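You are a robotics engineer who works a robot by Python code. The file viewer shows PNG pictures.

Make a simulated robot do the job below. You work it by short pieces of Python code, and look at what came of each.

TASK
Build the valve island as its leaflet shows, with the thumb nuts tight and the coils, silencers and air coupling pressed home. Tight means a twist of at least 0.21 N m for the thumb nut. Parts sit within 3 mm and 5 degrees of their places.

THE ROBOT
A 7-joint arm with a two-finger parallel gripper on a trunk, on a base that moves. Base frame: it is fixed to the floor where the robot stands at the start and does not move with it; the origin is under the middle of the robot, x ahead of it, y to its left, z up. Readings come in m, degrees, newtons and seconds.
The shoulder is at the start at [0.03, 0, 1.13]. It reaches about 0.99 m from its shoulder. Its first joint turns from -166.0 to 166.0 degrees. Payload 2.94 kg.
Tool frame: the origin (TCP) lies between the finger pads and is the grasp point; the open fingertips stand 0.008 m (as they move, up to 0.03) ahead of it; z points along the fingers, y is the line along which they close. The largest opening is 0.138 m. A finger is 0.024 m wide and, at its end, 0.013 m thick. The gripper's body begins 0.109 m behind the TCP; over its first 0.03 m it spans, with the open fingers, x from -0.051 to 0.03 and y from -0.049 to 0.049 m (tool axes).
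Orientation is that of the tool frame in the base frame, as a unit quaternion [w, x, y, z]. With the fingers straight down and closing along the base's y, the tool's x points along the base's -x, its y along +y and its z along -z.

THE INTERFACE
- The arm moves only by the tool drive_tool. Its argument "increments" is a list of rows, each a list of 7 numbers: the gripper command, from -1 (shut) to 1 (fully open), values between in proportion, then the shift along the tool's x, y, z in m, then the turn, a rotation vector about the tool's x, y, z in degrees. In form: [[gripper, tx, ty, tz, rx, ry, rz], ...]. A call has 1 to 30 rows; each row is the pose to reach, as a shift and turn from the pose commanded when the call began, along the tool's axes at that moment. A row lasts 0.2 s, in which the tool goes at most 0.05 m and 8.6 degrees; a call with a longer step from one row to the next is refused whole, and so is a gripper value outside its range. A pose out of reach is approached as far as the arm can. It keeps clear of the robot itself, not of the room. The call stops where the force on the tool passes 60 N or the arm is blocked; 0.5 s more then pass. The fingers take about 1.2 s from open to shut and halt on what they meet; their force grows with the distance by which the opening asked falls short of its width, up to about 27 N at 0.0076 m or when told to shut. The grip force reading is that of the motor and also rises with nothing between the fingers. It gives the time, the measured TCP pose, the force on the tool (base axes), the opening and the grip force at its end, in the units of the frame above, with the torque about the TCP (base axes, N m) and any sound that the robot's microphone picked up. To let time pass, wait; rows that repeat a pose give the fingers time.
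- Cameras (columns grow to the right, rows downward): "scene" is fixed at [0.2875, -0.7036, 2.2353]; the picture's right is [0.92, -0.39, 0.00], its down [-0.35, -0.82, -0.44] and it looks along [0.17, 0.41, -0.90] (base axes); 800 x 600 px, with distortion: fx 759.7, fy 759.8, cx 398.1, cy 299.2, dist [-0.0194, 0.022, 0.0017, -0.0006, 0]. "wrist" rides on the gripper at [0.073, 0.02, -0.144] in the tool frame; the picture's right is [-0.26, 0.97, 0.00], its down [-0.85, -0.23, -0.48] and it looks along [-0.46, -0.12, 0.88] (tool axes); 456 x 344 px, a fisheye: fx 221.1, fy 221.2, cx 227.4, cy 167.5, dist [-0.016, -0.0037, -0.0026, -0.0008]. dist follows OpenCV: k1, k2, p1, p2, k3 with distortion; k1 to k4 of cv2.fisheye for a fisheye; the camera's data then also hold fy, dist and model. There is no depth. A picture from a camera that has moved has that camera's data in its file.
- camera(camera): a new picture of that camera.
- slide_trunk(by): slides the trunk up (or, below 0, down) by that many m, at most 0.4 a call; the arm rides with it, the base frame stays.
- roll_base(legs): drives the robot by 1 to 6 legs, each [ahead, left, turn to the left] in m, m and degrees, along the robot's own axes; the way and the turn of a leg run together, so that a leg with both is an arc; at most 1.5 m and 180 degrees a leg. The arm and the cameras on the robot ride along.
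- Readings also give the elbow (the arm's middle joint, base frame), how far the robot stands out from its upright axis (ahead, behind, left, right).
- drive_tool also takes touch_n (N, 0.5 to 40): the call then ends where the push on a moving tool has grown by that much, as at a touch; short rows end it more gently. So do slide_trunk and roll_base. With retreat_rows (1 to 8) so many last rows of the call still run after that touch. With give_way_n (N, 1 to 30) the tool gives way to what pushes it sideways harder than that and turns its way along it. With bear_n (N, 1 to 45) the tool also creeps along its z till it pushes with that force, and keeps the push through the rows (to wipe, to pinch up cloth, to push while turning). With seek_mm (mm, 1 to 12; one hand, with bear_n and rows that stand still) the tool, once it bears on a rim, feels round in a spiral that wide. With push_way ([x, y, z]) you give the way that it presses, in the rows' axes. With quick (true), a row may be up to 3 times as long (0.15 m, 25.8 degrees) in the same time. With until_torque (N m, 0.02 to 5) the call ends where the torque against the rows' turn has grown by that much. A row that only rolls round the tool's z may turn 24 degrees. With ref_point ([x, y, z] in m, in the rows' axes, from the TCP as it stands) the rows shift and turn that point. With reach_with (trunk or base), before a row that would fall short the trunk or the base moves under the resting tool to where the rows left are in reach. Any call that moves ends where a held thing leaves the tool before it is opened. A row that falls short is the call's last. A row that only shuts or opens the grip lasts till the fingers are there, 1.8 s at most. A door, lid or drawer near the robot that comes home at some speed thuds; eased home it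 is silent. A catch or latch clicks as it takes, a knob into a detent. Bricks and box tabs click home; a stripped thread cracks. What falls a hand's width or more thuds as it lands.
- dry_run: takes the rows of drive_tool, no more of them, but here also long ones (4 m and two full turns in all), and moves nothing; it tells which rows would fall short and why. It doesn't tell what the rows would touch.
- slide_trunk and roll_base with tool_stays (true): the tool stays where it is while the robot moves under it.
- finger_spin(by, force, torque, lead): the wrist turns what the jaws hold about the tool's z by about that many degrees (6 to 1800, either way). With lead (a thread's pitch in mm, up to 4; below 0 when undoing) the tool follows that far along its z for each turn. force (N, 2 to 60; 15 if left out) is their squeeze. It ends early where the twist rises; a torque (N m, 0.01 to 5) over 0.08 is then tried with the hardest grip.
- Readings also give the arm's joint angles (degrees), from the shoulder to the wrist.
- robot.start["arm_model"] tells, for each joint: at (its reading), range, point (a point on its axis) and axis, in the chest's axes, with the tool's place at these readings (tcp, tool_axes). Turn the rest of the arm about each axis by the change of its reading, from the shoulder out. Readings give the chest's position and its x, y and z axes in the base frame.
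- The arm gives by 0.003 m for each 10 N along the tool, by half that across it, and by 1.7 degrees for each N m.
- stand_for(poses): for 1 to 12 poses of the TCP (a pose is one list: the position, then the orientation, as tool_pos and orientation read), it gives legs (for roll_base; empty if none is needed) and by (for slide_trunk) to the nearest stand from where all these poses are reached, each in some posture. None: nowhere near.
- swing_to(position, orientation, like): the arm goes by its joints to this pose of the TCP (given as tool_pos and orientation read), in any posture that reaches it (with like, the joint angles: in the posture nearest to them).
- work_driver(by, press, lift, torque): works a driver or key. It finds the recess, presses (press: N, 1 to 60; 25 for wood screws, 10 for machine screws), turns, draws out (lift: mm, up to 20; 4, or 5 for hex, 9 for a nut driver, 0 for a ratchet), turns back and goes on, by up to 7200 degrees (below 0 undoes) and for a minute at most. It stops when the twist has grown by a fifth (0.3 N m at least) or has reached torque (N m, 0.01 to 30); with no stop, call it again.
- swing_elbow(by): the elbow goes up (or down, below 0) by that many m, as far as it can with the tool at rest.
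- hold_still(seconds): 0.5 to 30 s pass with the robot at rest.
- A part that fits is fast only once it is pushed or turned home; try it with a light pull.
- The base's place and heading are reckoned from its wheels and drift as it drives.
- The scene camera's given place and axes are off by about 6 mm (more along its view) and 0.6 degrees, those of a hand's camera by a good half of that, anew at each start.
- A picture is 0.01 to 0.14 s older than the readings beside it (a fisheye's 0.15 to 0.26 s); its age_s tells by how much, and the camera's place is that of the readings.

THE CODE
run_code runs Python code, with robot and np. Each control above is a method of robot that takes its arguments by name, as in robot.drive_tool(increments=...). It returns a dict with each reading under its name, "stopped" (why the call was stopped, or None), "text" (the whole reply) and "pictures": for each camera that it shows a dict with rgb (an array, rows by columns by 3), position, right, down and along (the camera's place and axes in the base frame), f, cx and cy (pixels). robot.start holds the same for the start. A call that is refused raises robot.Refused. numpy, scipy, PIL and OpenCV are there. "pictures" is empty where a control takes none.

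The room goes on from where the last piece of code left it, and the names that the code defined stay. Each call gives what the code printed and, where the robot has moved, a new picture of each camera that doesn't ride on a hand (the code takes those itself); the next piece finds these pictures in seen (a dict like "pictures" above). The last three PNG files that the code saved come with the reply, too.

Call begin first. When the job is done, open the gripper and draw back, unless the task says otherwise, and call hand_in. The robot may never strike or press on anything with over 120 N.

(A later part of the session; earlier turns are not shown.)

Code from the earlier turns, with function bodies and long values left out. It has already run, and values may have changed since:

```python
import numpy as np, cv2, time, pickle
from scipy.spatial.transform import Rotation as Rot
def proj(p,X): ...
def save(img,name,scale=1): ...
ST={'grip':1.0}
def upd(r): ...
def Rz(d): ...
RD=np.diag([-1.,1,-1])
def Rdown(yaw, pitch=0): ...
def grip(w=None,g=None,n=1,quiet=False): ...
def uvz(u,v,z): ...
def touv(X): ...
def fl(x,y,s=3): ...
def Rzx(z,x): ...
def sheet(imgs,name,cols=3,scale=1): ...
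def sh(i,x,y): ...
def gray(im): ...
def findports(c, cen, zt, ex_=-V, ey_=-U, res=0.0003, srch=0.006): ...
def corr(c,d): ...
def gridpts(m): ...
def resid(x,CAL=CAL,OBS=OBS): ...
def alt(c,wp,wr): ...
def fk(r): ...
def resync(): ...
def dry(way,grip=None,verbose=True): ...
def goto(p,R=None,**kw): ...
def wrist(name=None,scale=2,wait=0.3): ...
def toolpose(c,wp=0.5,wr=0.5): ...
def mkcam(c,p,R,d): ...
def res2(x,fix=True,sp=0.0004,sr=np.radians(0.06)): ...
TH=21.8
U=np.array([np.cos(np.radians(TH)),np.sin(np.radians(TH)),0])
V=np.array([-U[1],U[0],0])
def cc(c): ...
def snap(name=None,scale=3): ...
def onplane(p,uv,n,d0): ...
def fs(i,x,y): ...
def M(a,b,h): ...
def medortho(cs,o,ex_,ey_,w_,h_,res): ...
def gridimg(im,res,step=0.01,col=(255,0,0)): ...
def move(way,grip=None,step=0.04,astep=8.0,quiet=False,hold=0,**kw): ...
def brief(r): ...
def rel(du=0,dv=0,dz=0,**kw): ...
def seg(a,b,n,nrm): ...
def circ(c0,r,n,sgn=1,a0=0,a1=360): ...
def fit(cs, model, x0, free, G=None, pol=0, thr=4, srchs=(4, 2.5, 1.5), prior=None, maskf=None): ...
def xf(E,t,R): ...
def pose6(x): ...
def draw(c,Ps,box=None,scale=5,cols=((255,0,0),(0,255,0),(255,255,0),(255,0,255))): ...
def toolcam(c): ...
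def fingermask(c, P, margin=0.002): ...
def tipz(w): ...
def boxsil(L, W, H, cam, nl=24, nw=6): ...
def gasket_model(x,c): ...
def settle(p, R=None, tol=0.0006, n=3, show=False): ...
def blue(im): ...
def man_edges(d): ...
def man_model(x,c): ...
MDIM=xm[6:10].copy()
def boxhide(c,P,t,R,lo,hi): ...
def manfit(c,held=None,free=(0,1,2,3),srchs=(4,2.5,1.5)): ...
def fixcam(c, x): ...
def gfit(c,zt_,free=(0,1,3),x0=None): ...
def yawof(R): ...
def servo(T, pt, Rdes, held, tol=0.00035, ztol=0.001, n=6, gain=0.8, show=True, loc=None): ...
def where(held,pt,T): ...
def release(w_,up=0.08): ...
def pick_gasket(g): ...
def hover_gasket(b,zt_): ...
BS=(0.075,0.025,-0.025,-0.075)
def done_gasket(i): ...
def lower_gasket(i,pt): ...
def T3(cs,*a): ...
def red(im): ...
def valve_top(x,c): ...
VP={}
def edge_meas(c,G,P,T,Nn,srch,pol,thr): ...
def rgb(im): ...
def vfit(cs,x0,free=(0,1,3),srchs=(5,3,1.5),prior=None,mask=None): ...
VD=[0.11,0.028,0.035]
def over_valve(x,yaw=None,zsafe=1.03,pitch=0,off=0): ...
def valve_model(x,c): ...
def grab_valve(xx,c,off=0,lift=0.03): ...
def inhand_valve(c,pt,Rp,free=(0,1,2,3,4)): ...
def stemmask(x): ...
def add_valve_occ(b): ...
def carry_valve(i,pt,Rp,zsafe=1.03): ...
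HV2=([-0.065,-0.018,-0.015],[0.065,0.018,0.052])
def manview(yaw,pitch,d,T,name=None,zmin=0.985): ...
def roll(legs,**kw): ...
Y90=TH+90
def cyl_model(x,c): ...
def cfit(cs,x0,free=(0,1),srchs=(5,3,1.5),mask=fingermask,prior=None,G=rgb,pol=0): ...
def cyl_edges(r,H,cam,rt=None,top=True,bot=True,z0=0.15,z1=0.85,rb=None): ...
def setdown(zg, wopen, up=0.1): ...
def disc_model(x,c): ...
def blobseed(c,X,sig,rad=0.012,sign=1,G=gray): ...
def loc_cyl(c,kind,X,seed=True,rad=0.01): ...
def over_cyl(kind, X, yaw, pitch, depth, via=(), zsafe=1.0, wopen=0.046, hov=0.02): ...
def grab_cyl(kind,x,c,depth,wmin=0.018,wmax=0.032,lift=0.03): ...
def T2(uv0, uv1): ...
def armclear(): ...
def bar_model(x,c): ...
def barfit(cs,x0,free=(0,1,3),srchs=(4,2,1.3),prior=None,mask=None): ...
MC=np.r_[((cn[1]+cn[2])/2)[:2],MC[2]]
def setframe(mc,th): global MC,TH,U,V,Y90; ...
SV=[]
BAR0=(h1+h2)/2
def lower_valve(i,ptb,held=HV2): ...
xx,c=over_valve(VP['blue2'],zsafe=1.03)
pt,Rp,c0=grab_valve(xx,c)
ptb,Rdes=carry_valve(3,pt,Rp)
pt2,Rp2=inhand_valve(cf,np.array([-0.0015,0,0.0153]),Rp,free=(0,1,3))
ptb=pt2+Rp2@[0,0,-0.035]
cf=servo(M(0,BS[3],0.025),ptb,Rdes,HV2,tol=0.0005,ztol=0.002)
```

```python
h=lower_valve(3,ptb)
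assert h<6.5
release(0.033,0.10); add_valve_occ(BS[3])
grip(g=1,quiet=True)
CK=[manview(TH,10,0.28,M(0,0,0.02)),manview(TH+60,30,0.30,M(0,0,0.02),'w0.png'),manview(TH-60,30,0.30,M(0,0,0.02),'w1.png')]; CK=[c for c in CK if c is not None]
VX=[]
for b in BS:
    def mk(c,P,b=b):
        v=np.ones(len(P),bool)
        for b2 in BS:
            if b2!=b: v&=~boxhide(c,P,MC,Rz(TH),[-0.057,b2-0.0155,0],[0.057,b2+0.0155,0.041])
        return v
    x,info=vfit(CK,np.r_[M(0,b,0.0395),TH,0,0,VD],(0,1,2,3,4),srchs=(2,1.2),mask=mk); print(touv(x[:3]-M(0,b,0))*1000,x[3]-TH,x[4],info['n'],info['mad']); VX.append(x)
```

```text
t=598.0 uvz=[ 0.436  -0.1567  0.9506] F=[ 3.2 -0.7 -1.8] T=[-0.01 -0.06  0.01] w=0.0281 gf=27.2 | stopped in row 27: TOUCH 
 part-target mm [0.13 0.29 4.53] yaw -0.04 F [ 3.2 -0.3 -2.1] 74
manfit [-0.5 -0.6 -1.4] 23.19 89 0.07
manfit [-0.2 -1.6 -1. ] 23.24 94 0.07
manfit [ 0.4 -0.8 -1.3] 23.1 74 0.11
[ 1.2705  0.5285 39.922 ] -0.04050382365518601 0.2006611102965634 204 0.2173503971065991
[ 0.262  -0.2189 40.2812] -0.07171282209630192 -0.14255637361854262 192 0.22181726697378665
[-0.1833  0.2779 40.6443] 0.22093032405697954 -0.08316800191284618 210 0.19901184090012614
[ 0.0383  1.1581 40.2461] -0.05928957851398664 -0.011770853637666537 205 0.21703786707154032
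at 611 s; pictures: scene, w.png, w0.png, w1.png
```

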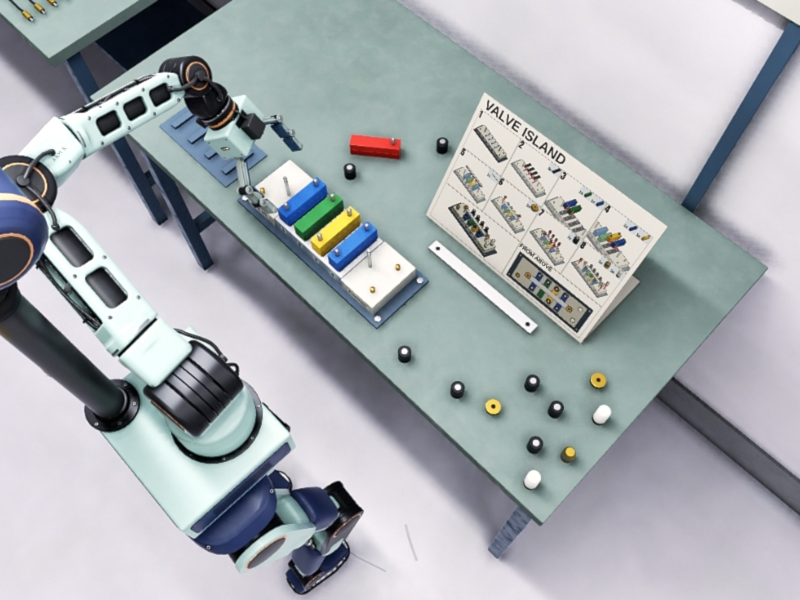

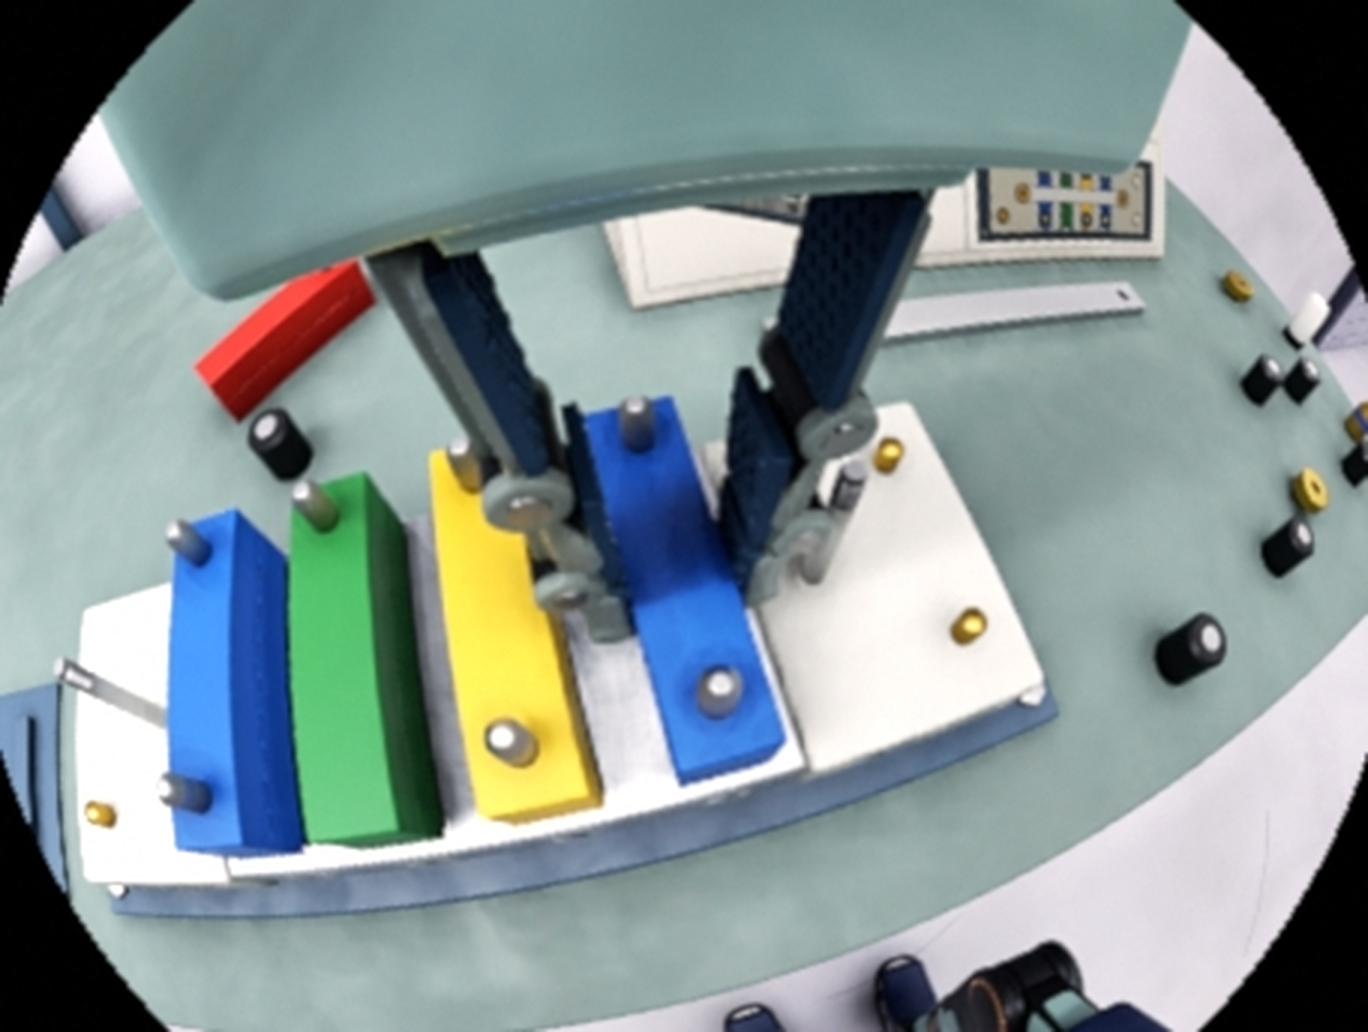

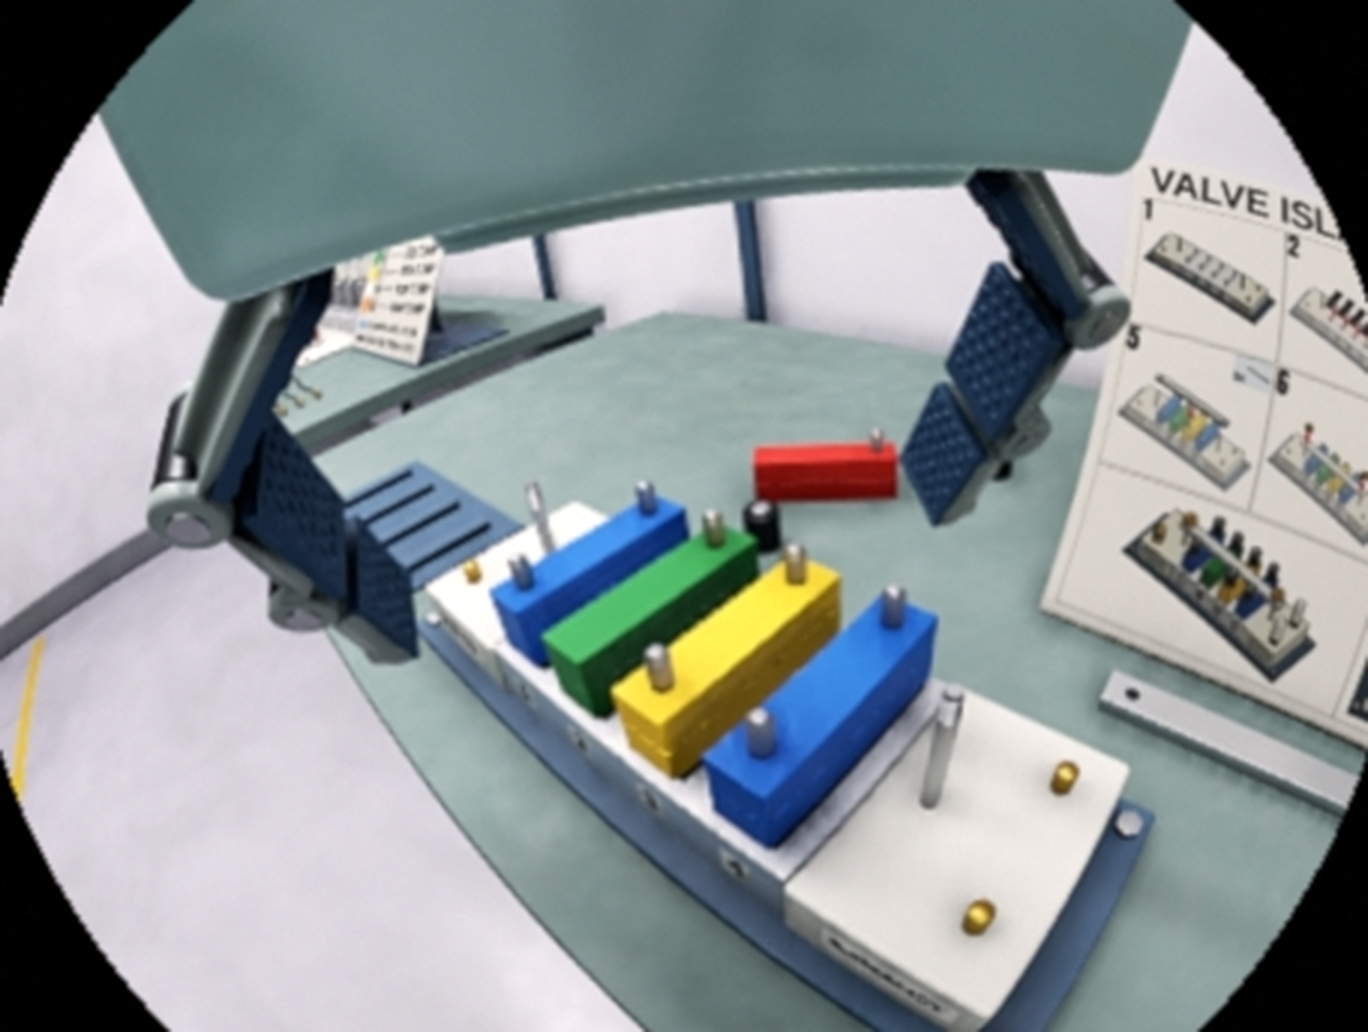

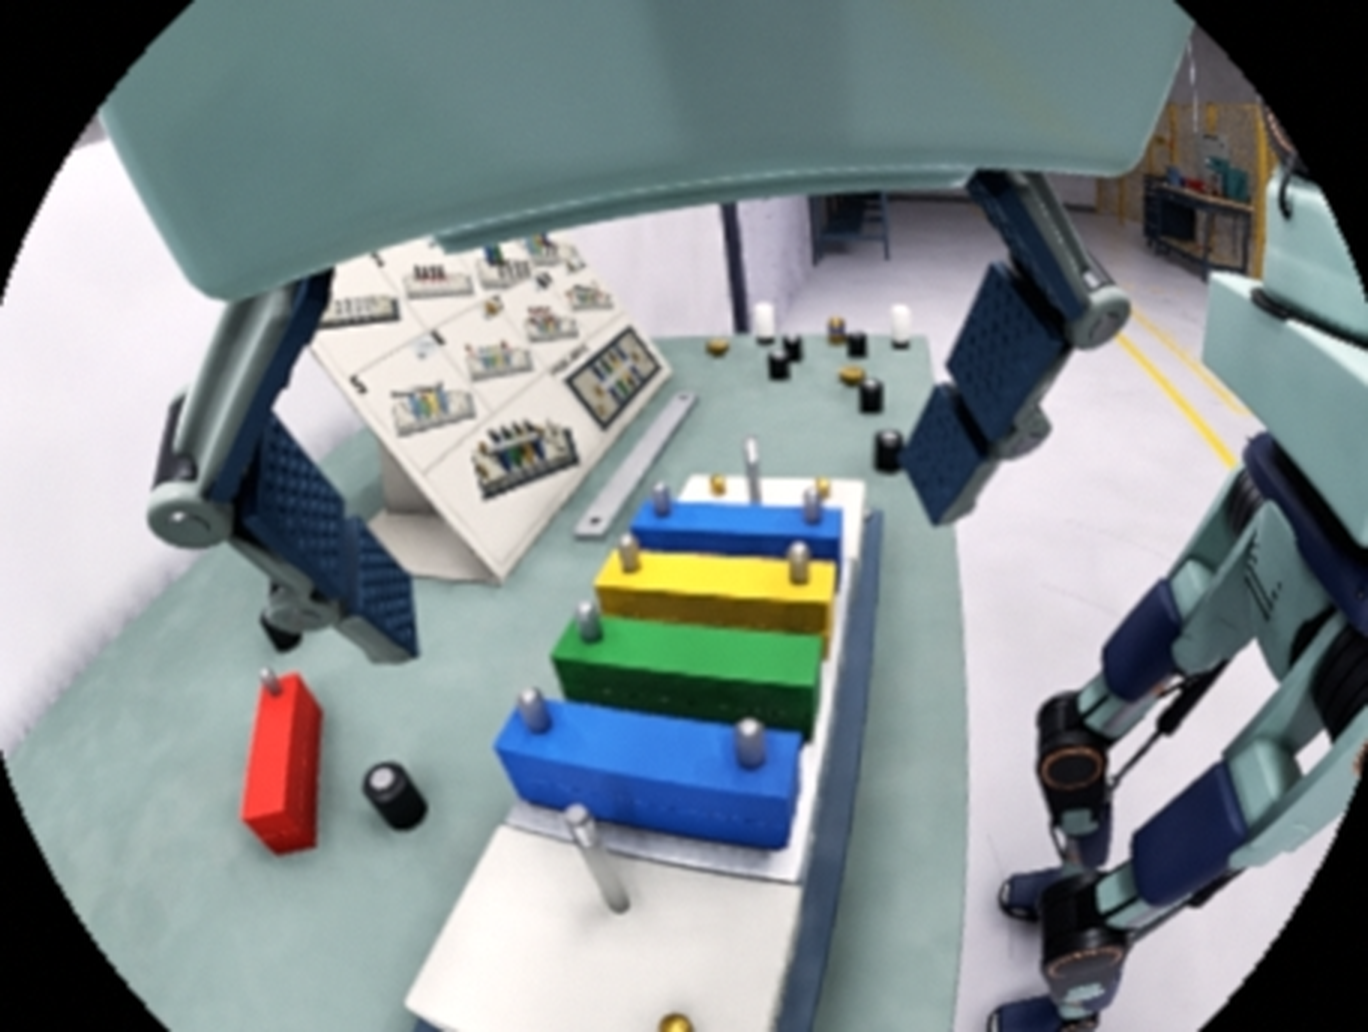

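```python
grip(0.042,quiet=True)
way=[(np.r_[ST['cp'][:2],1.06],None),(M(0,-0.05,0.17),Rdown(TH)),(uvz(0.53,-0.33,1.05),Rdown(Y90))]
assert dry(way); move(way); r=upd(robot.swing_elbow(by=0.2)); print(touv(r['elbow']),r['joint angles'])
BD=[0.2765,0.0246,0.0042,0.122]
p=BAR0-V*0.012; 
goto(np.r_[p[:2],0.96],Rdown(Y90),quiet=True); c=snap()
xb,info=barfit(c,np.r_[BAR0[:2],0.8585,Y90,0,0,BD],(0,1,3),srchs=(6,3,1.5)); print(touv(xb[:3]),xb[3]-TH,info['n'],info['mad'])
BV=[c]
p=xb[:3]-Rz(xb[3])[:,0]*0.012
goto(np.r_[p[:2],0.90],Rdown(xb[3]),step=0.02); c=settle(np.r_[p[:2],0.90],Rdown(xb[3]),n=2); c=snap(); BV.append(c)
x1,info=barfit(c,xb); print('in tool',c['Rt'].T@(x1[:3]-c['P'])*1000,x1[3]-yawof(c['Rt']),info['n'],info['mad'])
xf_,info=barfit(BV+SV[:1],xb,(0,1,2,3,6,7,8,9)); print(touv(xf_[:3]),xf_[6:],info['mad'])
save(draw(c,[bar_model(x1,c)],scale=4),'o0.png')
```

```text
every row is in reach
t=617.6 uvz=[ 0.5321 -0.3318  1.0495] F=[ 0.7  0.1 -0.2] T=[-0.02 -0.06  0.02] w=0.0424 gf=0.1 |  
[ 0.2278 -0.258   1.4759] [-13.3, 30.6, -23.0, 93.8, 13.4, 58.3, -104.8]
[ 0.5771 -0.3819  0.8585] 90.12341318614345 120 0.13697072423574966
t=621.1 uvz=[ 0.5775 -0.3949  0.8979] F=[-0.6 -0.6 -0.4] T=[-0.03  0.   -0.01] w=0.0424 gf=0.0 |  
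in tool [-12.9598  -1.0947  41.3637] -0.1539279417778232 113 0.19084904982701958
[ 0.5775 -0.3812  0.8579] [0.2781 0.0244 0.0045 0.1231] 0.20383348956828287
at 624 s; pictures: scene, o0.png
```

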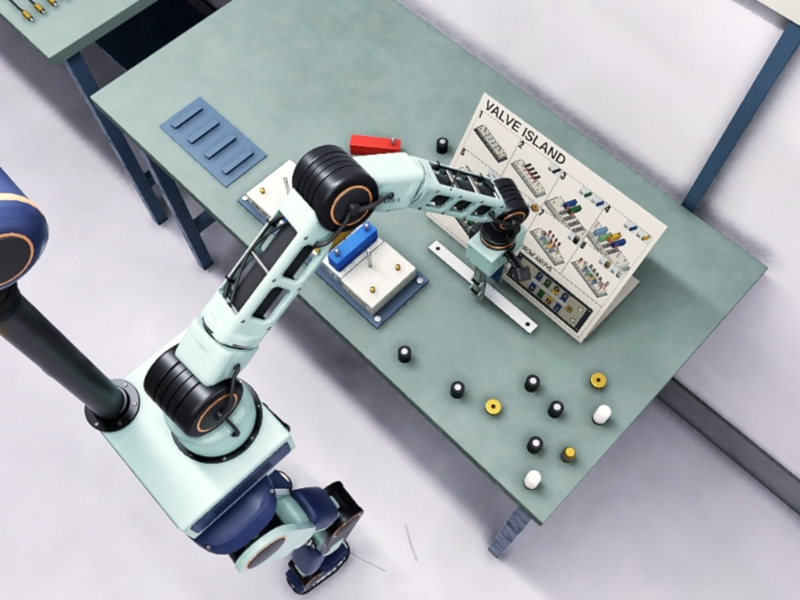

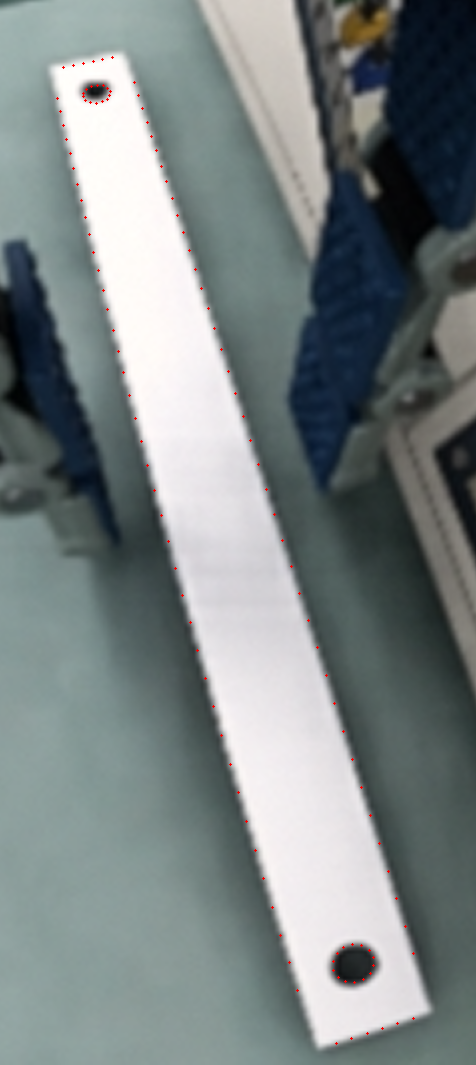

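```python
x1,info=barfit(c,xb,(0,1,2,3,6,7,8)); print(touv(x1[:3]),x1[3:],info['mad'])
d=c['Rt'].T@(x1[:3]-c['P']); 
goto(ST['cp']+c['Rt']@[0,d[1],0.004],step=0.005,quiet=True)
r=rel(dz=-0.025,step=0.001,touch_n=3)
ct=snap(); xt,info=barfit(ct,x1,(0,1,2,3)); print('touch: bar top in tool',ct['Rt'].T@(xt[:3]-ct['P'])*1000)
rel(dz=0.0015,quiet=True)
r=grip(0.010)
c0=snap(); x0,info=barfit(c0,xt,(0,1,2,3)); print('in tool',c0['Rt'].T@(x0[:3]-c0['P'])*1000,x0[3]-yawof(c0['Rt']),info['mad'])
Rp=c0['Rt'].T@pose6(x0)[1]; pt=c0['Rt'].T@(x0[:3]-c0['P'])
r=rel(dz=0.03,step=0.004)
c1=snap()
def inhand_bar(c,pt,Rp,free=(0,1,3)):
    e=Rot.from_matrix(c['Rt']@Rp).as_euler('ZYX',degrees=True)
    x2,info=barfit(c,np.r_[c['P']+c['Rt']@pt,e,x0[6:]],free,srchs=(2,1.2)); p2=c['Rt'].T@(x2[:3]-c['P']); R2=c['Rt'].T@pose6(x2)[1]
    print('in hand',(p2*1000).round(2),np.degrees(Rot.from_matrix(RD@R2).as_rotvec()).round(2),info['n'],round(info['mad'],3)); return p2,R2,x2
p2,R2,x2=inhand_bar(c0,pt,Rp,(0,1,2,3,4)); p2,R2,x2=inhand_bar(c1,pt,Rp); p3,R3,x3=inhand_bar(c1,pt,Rp,(0,1,2,3,4))
sheet([draw(c0,[bar_model(x0,c0)],box=(160,0,290,270),scale=4),draw(c1,[bar_model(x2,c1)],box=(160,0,290,270),scale=4)],'o0.png',cols=2)
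```

```text
[ 0.5774 -0.3817  0.8604] [113.0879   0.       0.       0.2757   0.024    0.0046   0.122 ] 0.08300453234228572
t=628.8 uvz=[ 0.5764 -0.3935  0.8798] F=[ 0.2 -1.3  0.6] T=[-0.01 -0.04  0.01] w=0.0424 gf=0.0 | stopped in row 20: TOUCH 
touch: bar top in tool [-12.9926  -0.0735  18.7755]
t=630.6 uvz=[ 0.5783 -0.3933  0.8817] F=[ 0.7 -0.5 -0.1] T=[0.   0.01 0.01] w=0.0242 gf=26.9 | mean force: [-0.09, 0.06, 0.28] 
in tool [-12.6375  -0.2365  21.5634] -0.17339671940565893 0.06871730083353969
t=633.0 uvz=[ 0.5784 -0.3944  0.911 ] F=[ 0.9 -0.8 -2. ] T=[-0.03 -0.02 -0.02] w=0.0242 gf=26.7 |  
in hand [-12.71  -0.34  22.08] [-0.08  0.29 -0.24] 63 0.066
in hand [-12.64  -0.24  21.56] [-0.08 -0.07 -0.17] 64 0.072
in hand [-12.7   -0.37  22.21] [-0.08  0.33 -0.25] 63 0.067
at 634 s; pictures: scene, o0.png
```

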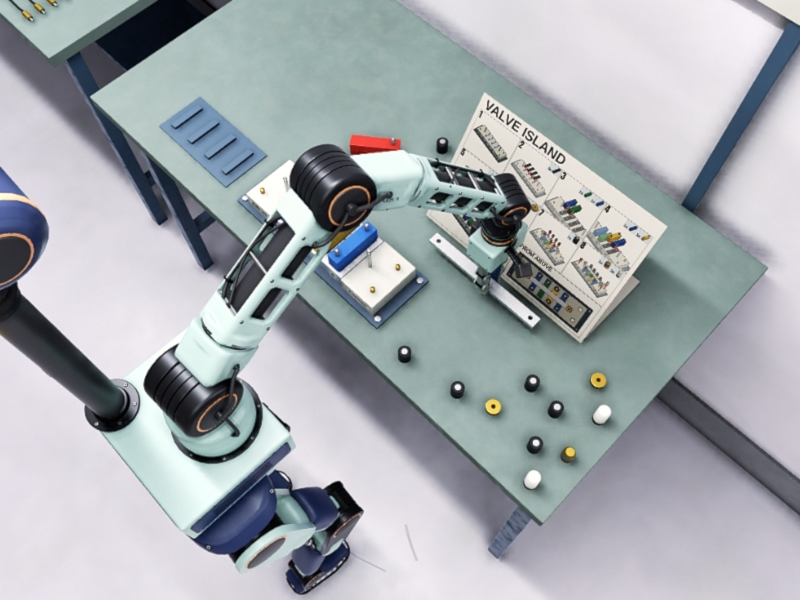

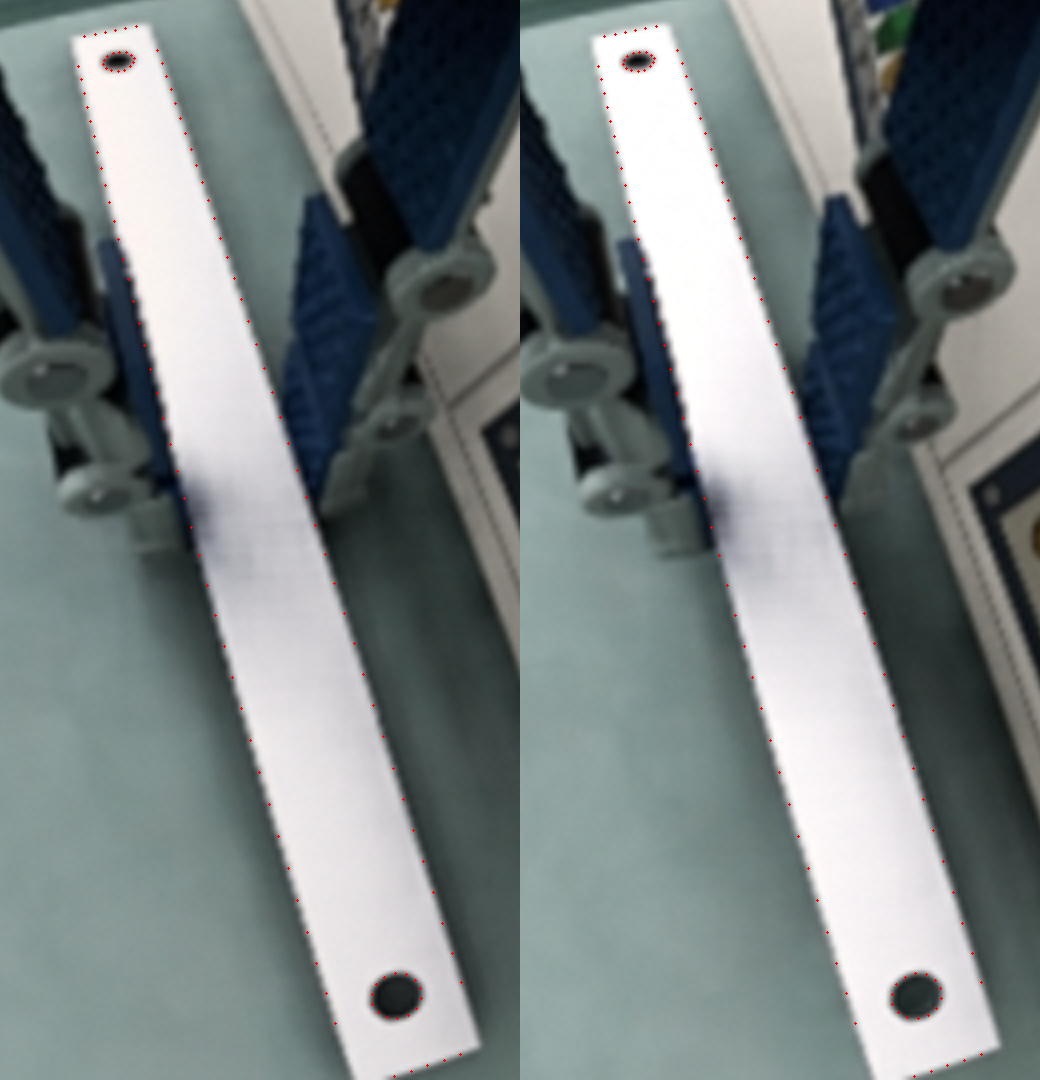

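```python
ptB=p2.copy(); RpB=R2.copy()
e=Rot.from_matrix(RD@RpB).as_rotvec(); RdesB=Rz(Y90)@(RD@Rot.from_rotvec([0,0,e[2]]).as_matrix()).T
way=[(uvz(0.575,-0.394,0.97),None),(uvz(0.54,-0.38,1.04),None),(M(0,0,0.12)-RdesB@ptB,RdesB),(M(0,0,0.09)-RdesB@ptB,RdesB)]
assert dry(way); move(way,step=0.025)
HB=([-0.155,-0.015,0.019],[0.13,0.015,0.034])
c=snap(); p2,R2,x2=inhand_bar(c,ptB,RpB)
cf=servo(M(0,0,0.079),ptB,RdesB,HB,tol=0.0004,ztol=0.0015)
studs=np.vstack([circ(M(0,b,0.062),0.004,12) for b in (0.122,-0.122)])
save(draw(cf,[man_model(np.r_[MC,TH,0,0,MDIM],cf),studs],box=(110,0,340,280),scale=4),'o0.png')
```

```text
every row is in reach
t=638.3 uvz=[ 0.4374 -0.0938  1.0086] F=[ 1.1  0.1 -2.3] T=[-0.   -0.01  0.03] w=0.0242 gf=27.2 |  
in hand [-13.01  -0.16  21.56] [-0.08 -0.07  0.01] 59 0.339
 e [  0.04   0.43 -13.01] rot [ 0.12 -0.13  0.07] fit [ 0.6  0.7 -0.5] 30 0.07
 e [-1.09  1.31 -3.14] rot [ 0.1  -0.12  0.06] fit [-0.  0. -2.] 27 0.04
 e [ 0.49 -0.66 -0.53] rot [ 0.05 -0.11 -0.04] fit [ 1.1 -0.  -1.6] 25 0.08
 e [-0.57  0.6   0.05] rot [ 0.07 -0.1   0.03] fit [-0.1  0.  -2. ] 25 0.04
 e [ 0.09 -0.98  0.86] rot [ 0.11 -0.11  0.03] fit [ 0.3 -0.  -1.6] 25 0.05
 e [ 0.01 -0.98  0.89] rot [ 0.11 -0.11  0.03] fit [ 0.3  0.  -1.5] 25 0.07
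at 644 s; pictures: scene, o0.png
```

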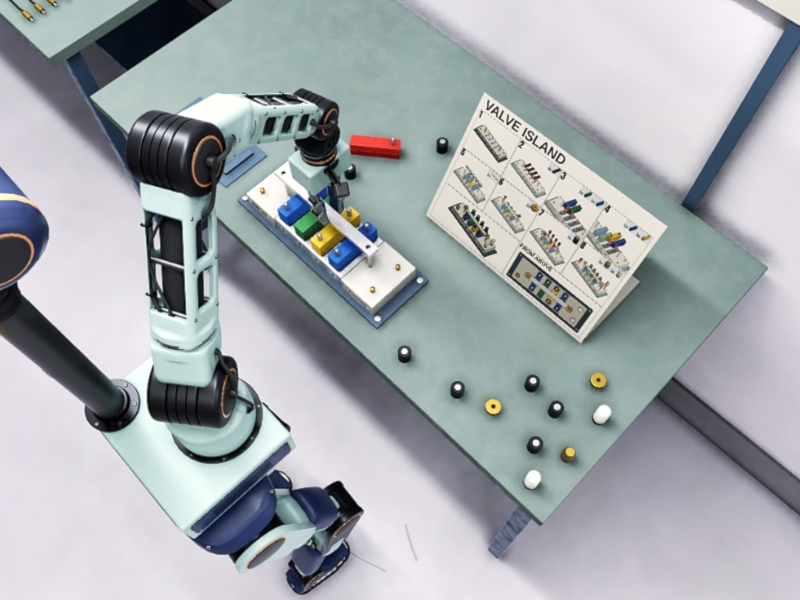

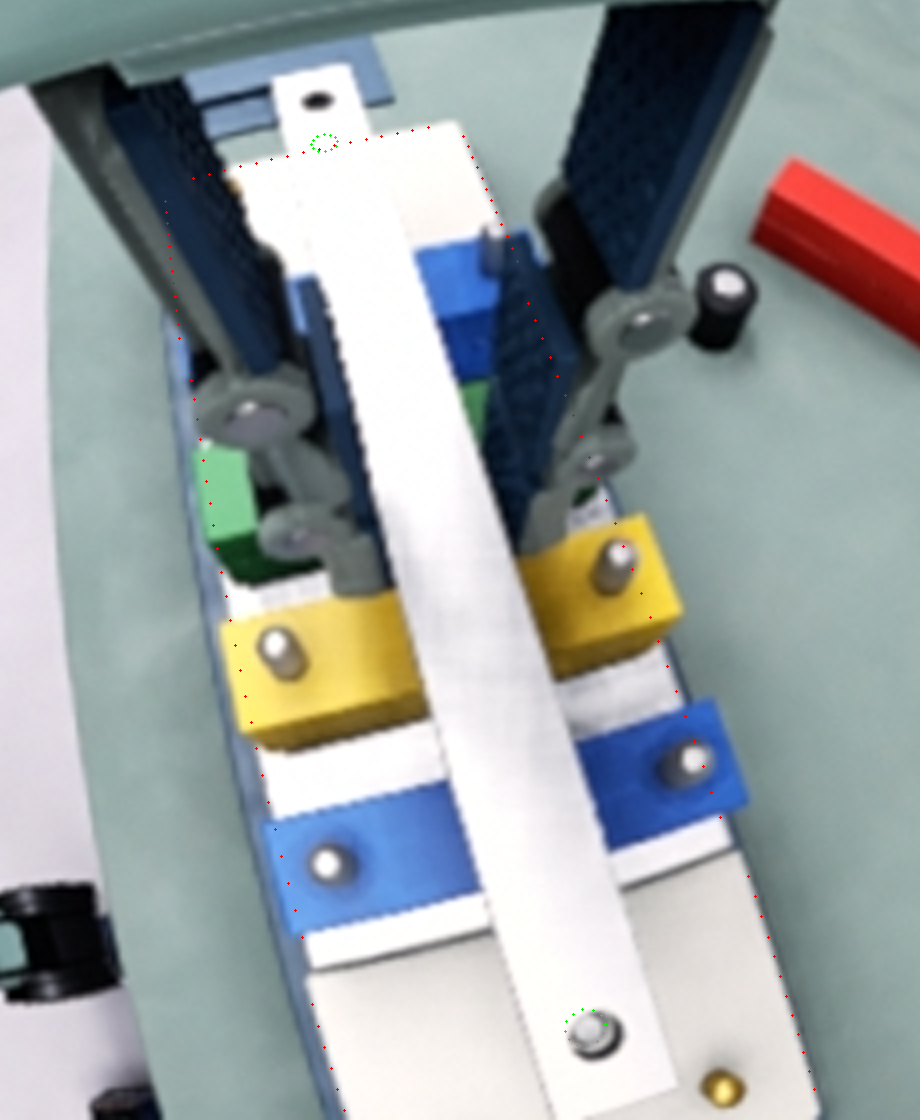

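```python
VOFF=[(Rz(TH).T@(x[:3]-MC),x[3]-TH) for x in VX]
for o in VOFF: o[0][2]=0.0402
# fresh occluder list in the manifold frame
def mkocc():
    O=[]
    for b in (0.122,-0.122): O.append(([-0.0055,b-0.0055,0.001],[0.0055,b+0.0055,0.064]))
    for (t,_) in VOFF:
        O.append(([t[0]-0.0545,t[1]-0.0135,0.001],[t[0]+0.0545,t[1]+0.0135,0.0395]))
        for a in (-0.04,0.04): O.append(([t[0]+a-0.0065,t[1]-0.0065,0.041],[t[0]+a+0.0065,t[1]+0.0065,0.059]))
    return O
OCC2=mkocc(); EXTRA=[]
def isl_edges():
    E=[man_edges(MDIM)]
    for t,a in VOFF: E.append(xf(boxsil(0.11,0.028,0,np.zeros(3),nl=16,nw=5),t,Rz(a)))
    return np.vstack(E)
IE=isl_edges(); NM=len(man_edges(MDIM))
def isl_model(x,c):
    t,R=pose6(x); return xf(IE,t,R)
def fingermask(c,P,margin=0.002):
    Rt,p=c['Rt'],c['P']; Q=(P-p)@Rt; o=(np.array(c['position'])-p)@Rt; w=c['gw']/2
    tip=tipz(c['gw']); vis=np.ones(len(P),bool)
    for sg in (1,-1):
        for (z0,z1,th) in ((tip-0.03,tip,0.013),(-0.14,tip-0.03,0.024)):
            lo=np.array([-0.013-margin,w-margin,z0]); hi=np.array([0.013+margin,w+th+margin,z1+margin])
            q=Q*[1,sg,1]; oo=o*[1,sg,1]; d=q-oo
            t0=(lo-oo)/d; t1=(hi-oo)/d; tn=np.minimum(t0,t1).max(1); tf=np.maximum(t0,t1).min(1)
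            vis&=~((tn<tf)&(tn<1.0)&(tf>0))
    uv=proj(c,P); vis&=(uv[:,1]<np.interp(uv[:,0],[0,70,200,310,380,456],[283,280,276,254,240,240]))&(np.hypot(uv[:,0]-227,uv[:,1]-170)<225)
    return vis
def islfit(c,held=None,free=(0,1,2,3),srchs=(3,2,1.3)):
    def mk(c,P):
        v=fingermask(c,P); Rm_=Rz(TH)
        for k,(lo,hi) in enumerate(OCC2+EXTRA):
            h=boxhide(c,P,MC,Rm_,lo,hi); v&=~h
        # manifold edges that pass close to a valve's outline
        for t,_ in VOFF:
            h=boxhide(c,P,MC,Rm_,[t[0]-0.0575,t[1]-0.0165,0.001],[t[0]+0.0575,t[1]+0.0165,0.041]); h[NM:]=False; v&=~h
        if held is not None: v&=~boxhide(c,P,c['P'],c['Rt'],*held)
        return v
    return fit(c,isl_model,np.r_[MC,TH,0,0],free,G=rgb,thr=5,maskf=mk,srchs=srchs,prior={0:0.002,1:0.002,2:0.0005,3:0.3})
for c in CK:
    x,info=islfit(c); print(touv(x[:3]-MC)*1000,x[3]-TH,info['n'],info['mad'])
c=snap(); x,info=islfit(c,HB); print(touv(x[:3]-MC)*1000,x[3]-TH,info['n'],info['mad'])
cf=fixcam(c,x); ok=info['ms'][0][2]
save(draw(cf,[isl_model(np.r_[MC,TH,0,0],cf)[ok],studs],box=(110,0,340,280),scale=4),'o0.png')
```

```text
[-0.0909 -0.2236  0.1108] -0.012287830389155374 236 0.12161329913871353
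[-0.1253  0.1113  0.1506] 0.016471130572845993 231 0.10234213642147247
[-0.0128  0.0008 -0.1608] -0.0045864039375409504 213 0.16158130112097807
[ 0.148  -0.471  -1.1737] 0.04652074380208049 83 0.22785393787523922
at 645 s; pictures: scene, o0.png
```

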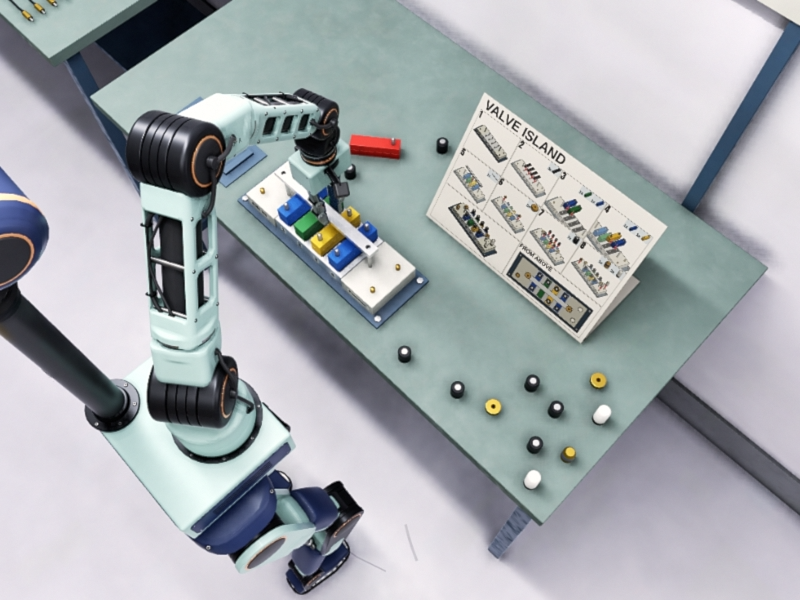

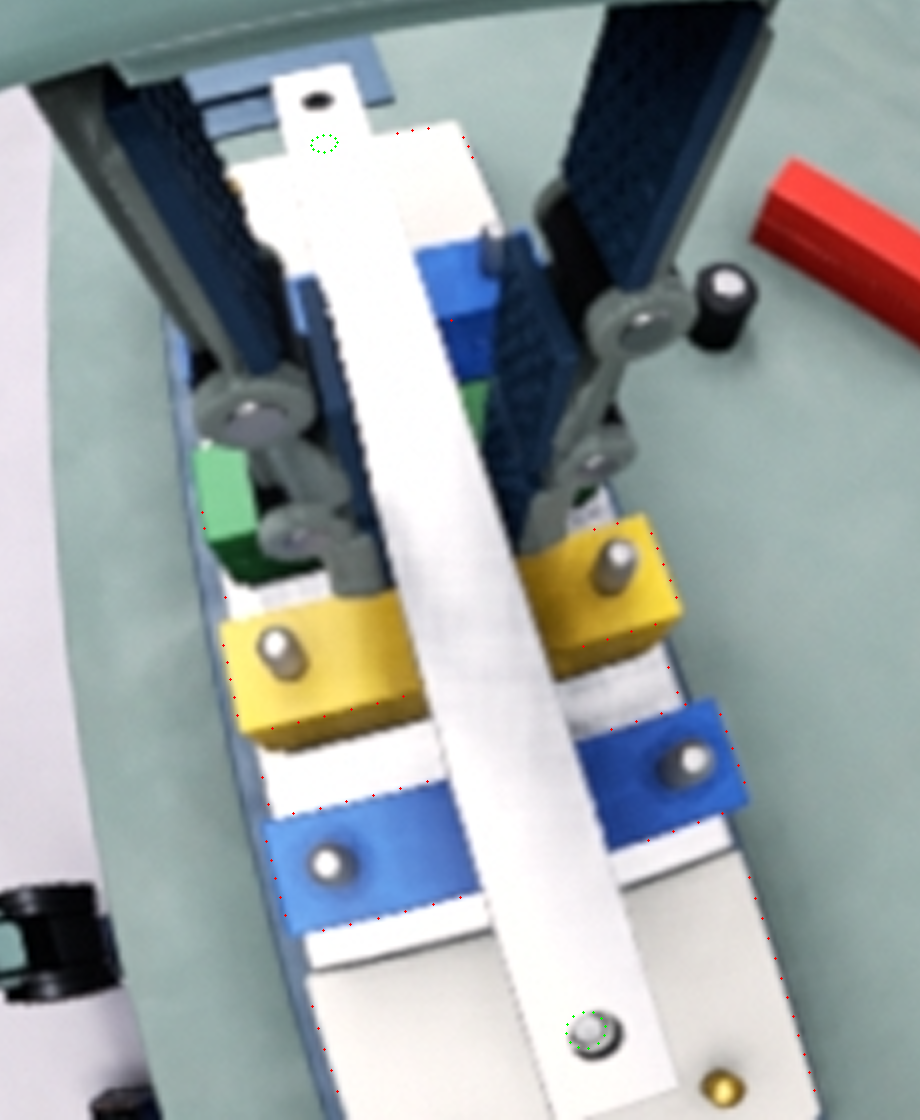

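```python
setframe(MC+uvz(0,-0.0004,-0.0009),TH)
cf=servo(M(0,0,0.077),ptB,RdesB,HB,tol=0.0004,ztol=0.0015,loc=islfit,n=7)
def where(held,pt,T):
    c=snap(); x,info=islfit(c,held); cf=fixcam(c,x); d=touv(cf['P']+cf['Rt']@pt-T)*1000
    print(' part-target mm',d.round(2),'yaw',round(yawof(cf['Rt'])-TH,2),'F',touv(np.array(ST['r']['mean force'])).round(1),'T',touv(np.array(ST['r']['wrist_torque'])).round(2),info['n']); return cf,d
r=rel(dz=-0.030,step=0.001,touch_n=2.5)
cf,d=where(HB,ptB,M(0,0,0))
save(cf['rgb'][::-1,::-1],'w.png',3)
```

```text
e [-0.15 -1.38 -0.51] rot [ 0.11 -0.11  0.05] fit [ 0.1  0.  -0. ] 89 0.24
 e [ 0.62 -0.76 -1.18] rot [ 0.11 -0.11  0.02] fit [ 0.4 -0.7 -1.2] 81 0.25
 e [0.05 0.35 0.43] rot [ 0.08 -0.12  0.03] fit [-0.5 -0.9 -0.5] 81 0.26
t=648.9 uvz=[ 0.4381 -0.0964  0.9892] F=[ 0.   1.1 -1.8] T=[-0.02 -0.02 -0.02] w=0.0242 gf=26.6 | stopped in row 6: TOUCH 
 part-target mm [ 1.14 -0.33 73.44] yaw 90.1 F [ 0.3  0.6 -1.8] T [-0.04 -0.01 -0.01] 86
at 649 s; pictures: scene, w.png
```

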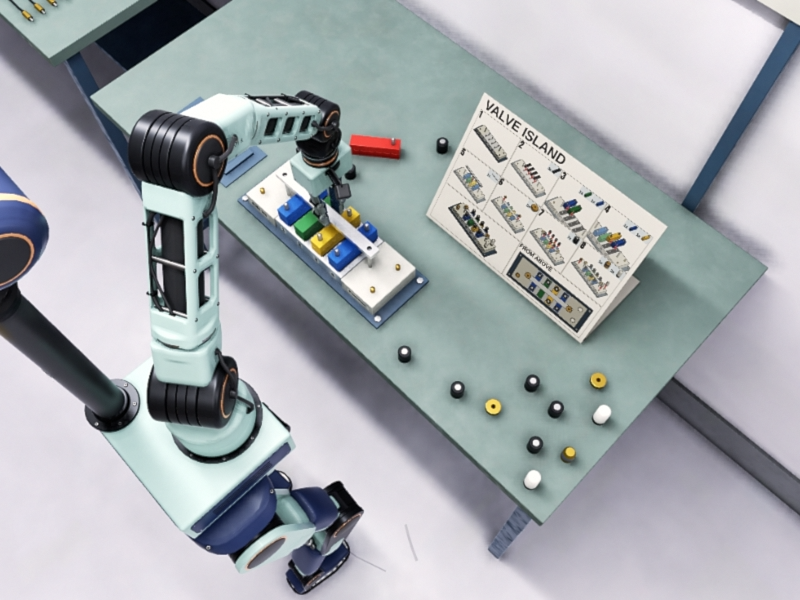

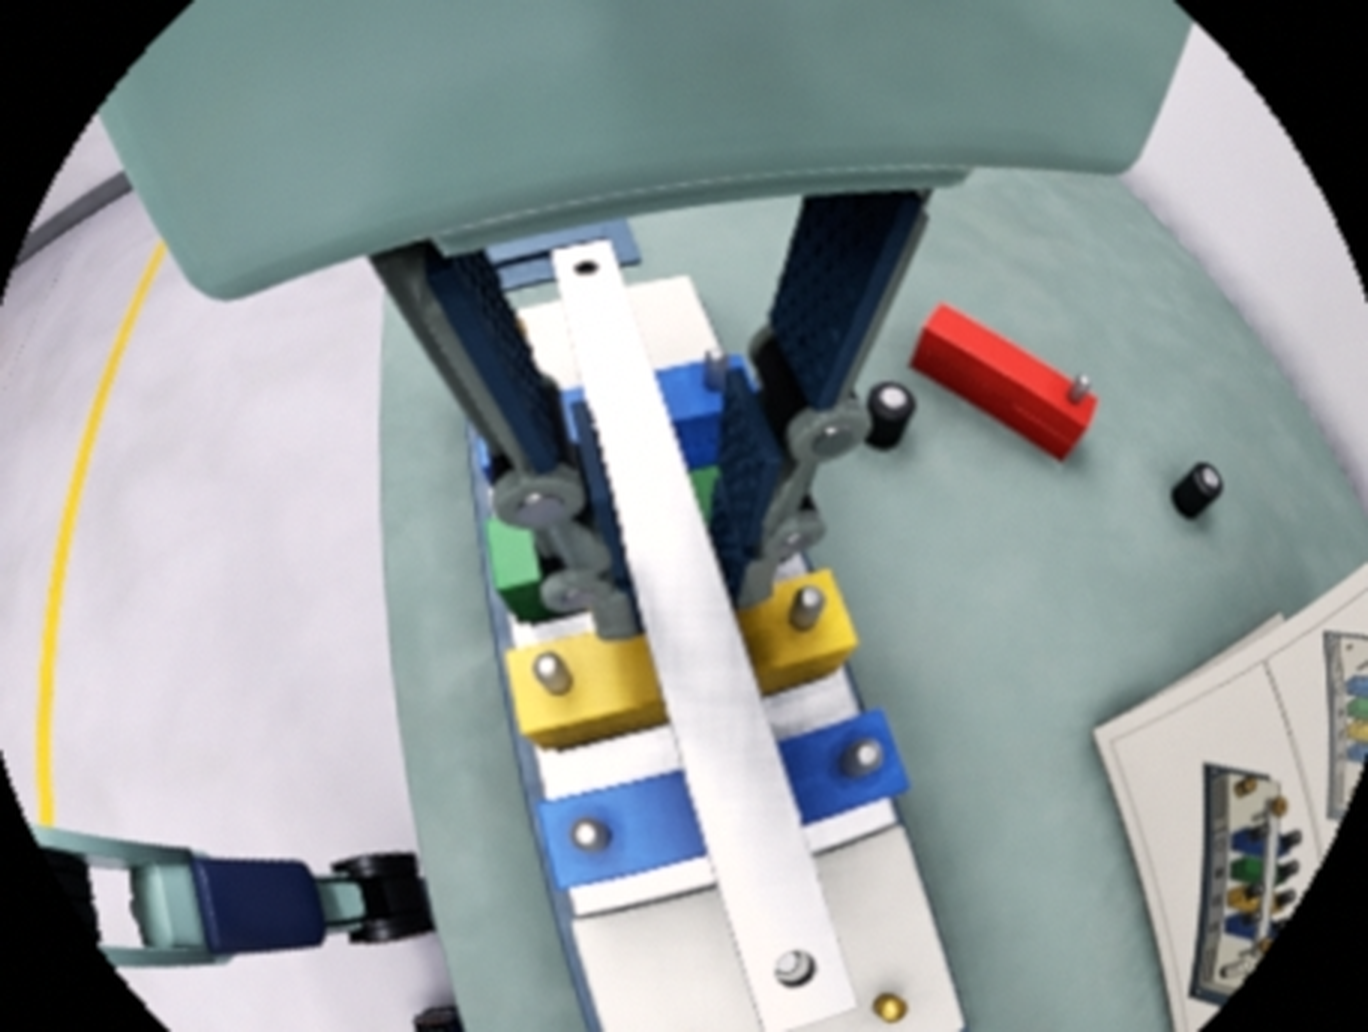

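```python
for k in range(3):
    rel(-d[0]/1000*0.9,-d[1]/1000*0.9,0,quiet=True)
    cf,d=where(HB,ptB,M(0,0,0))
    if np.hypot(d[0],d[1])<0.45: break
r=rel(dz=-0.028,step=0.001,touch_n=3.5)
cf,d=where(HB,ptB,M(0,0,0))
save(cf['rgb'][::-1,::-1],'w.png',3)
```

```text
part-target mm [ 0.55 -0.34 72.97] yaw 90.18 F [ 0.2  1.7 -1.4] T [-0.    0.02  0.02] 83
 part-target mm [ 0.65 -0.26 73.01] yaw 90.11 F [ 0.   1.7 -1.7] T [ 0.04 -0.01 -0.01] 83
 part-target mm [-0.71  0.24 72.87] yaw 90.16 F [ 0.2 -0.1 -1.7] T [-0.01  0.   -0.01] 90
t=655.8 uvz=[ 0.4383 -0.0959  0.9781] F=[ 0.6 -0.1  0.2] T=[-0.19  0.02 -0.09] w=0.0242 gf=26.8 | stopped in row 15: TOUCH 
 part-target mm [-0.82 -0.12 61.2 ] yaw 90.06 F [0.7 0.8 0. ] T [ 0.04 -0.04 -0.01] 83
at 656 s; pictures: scene, w.png
```

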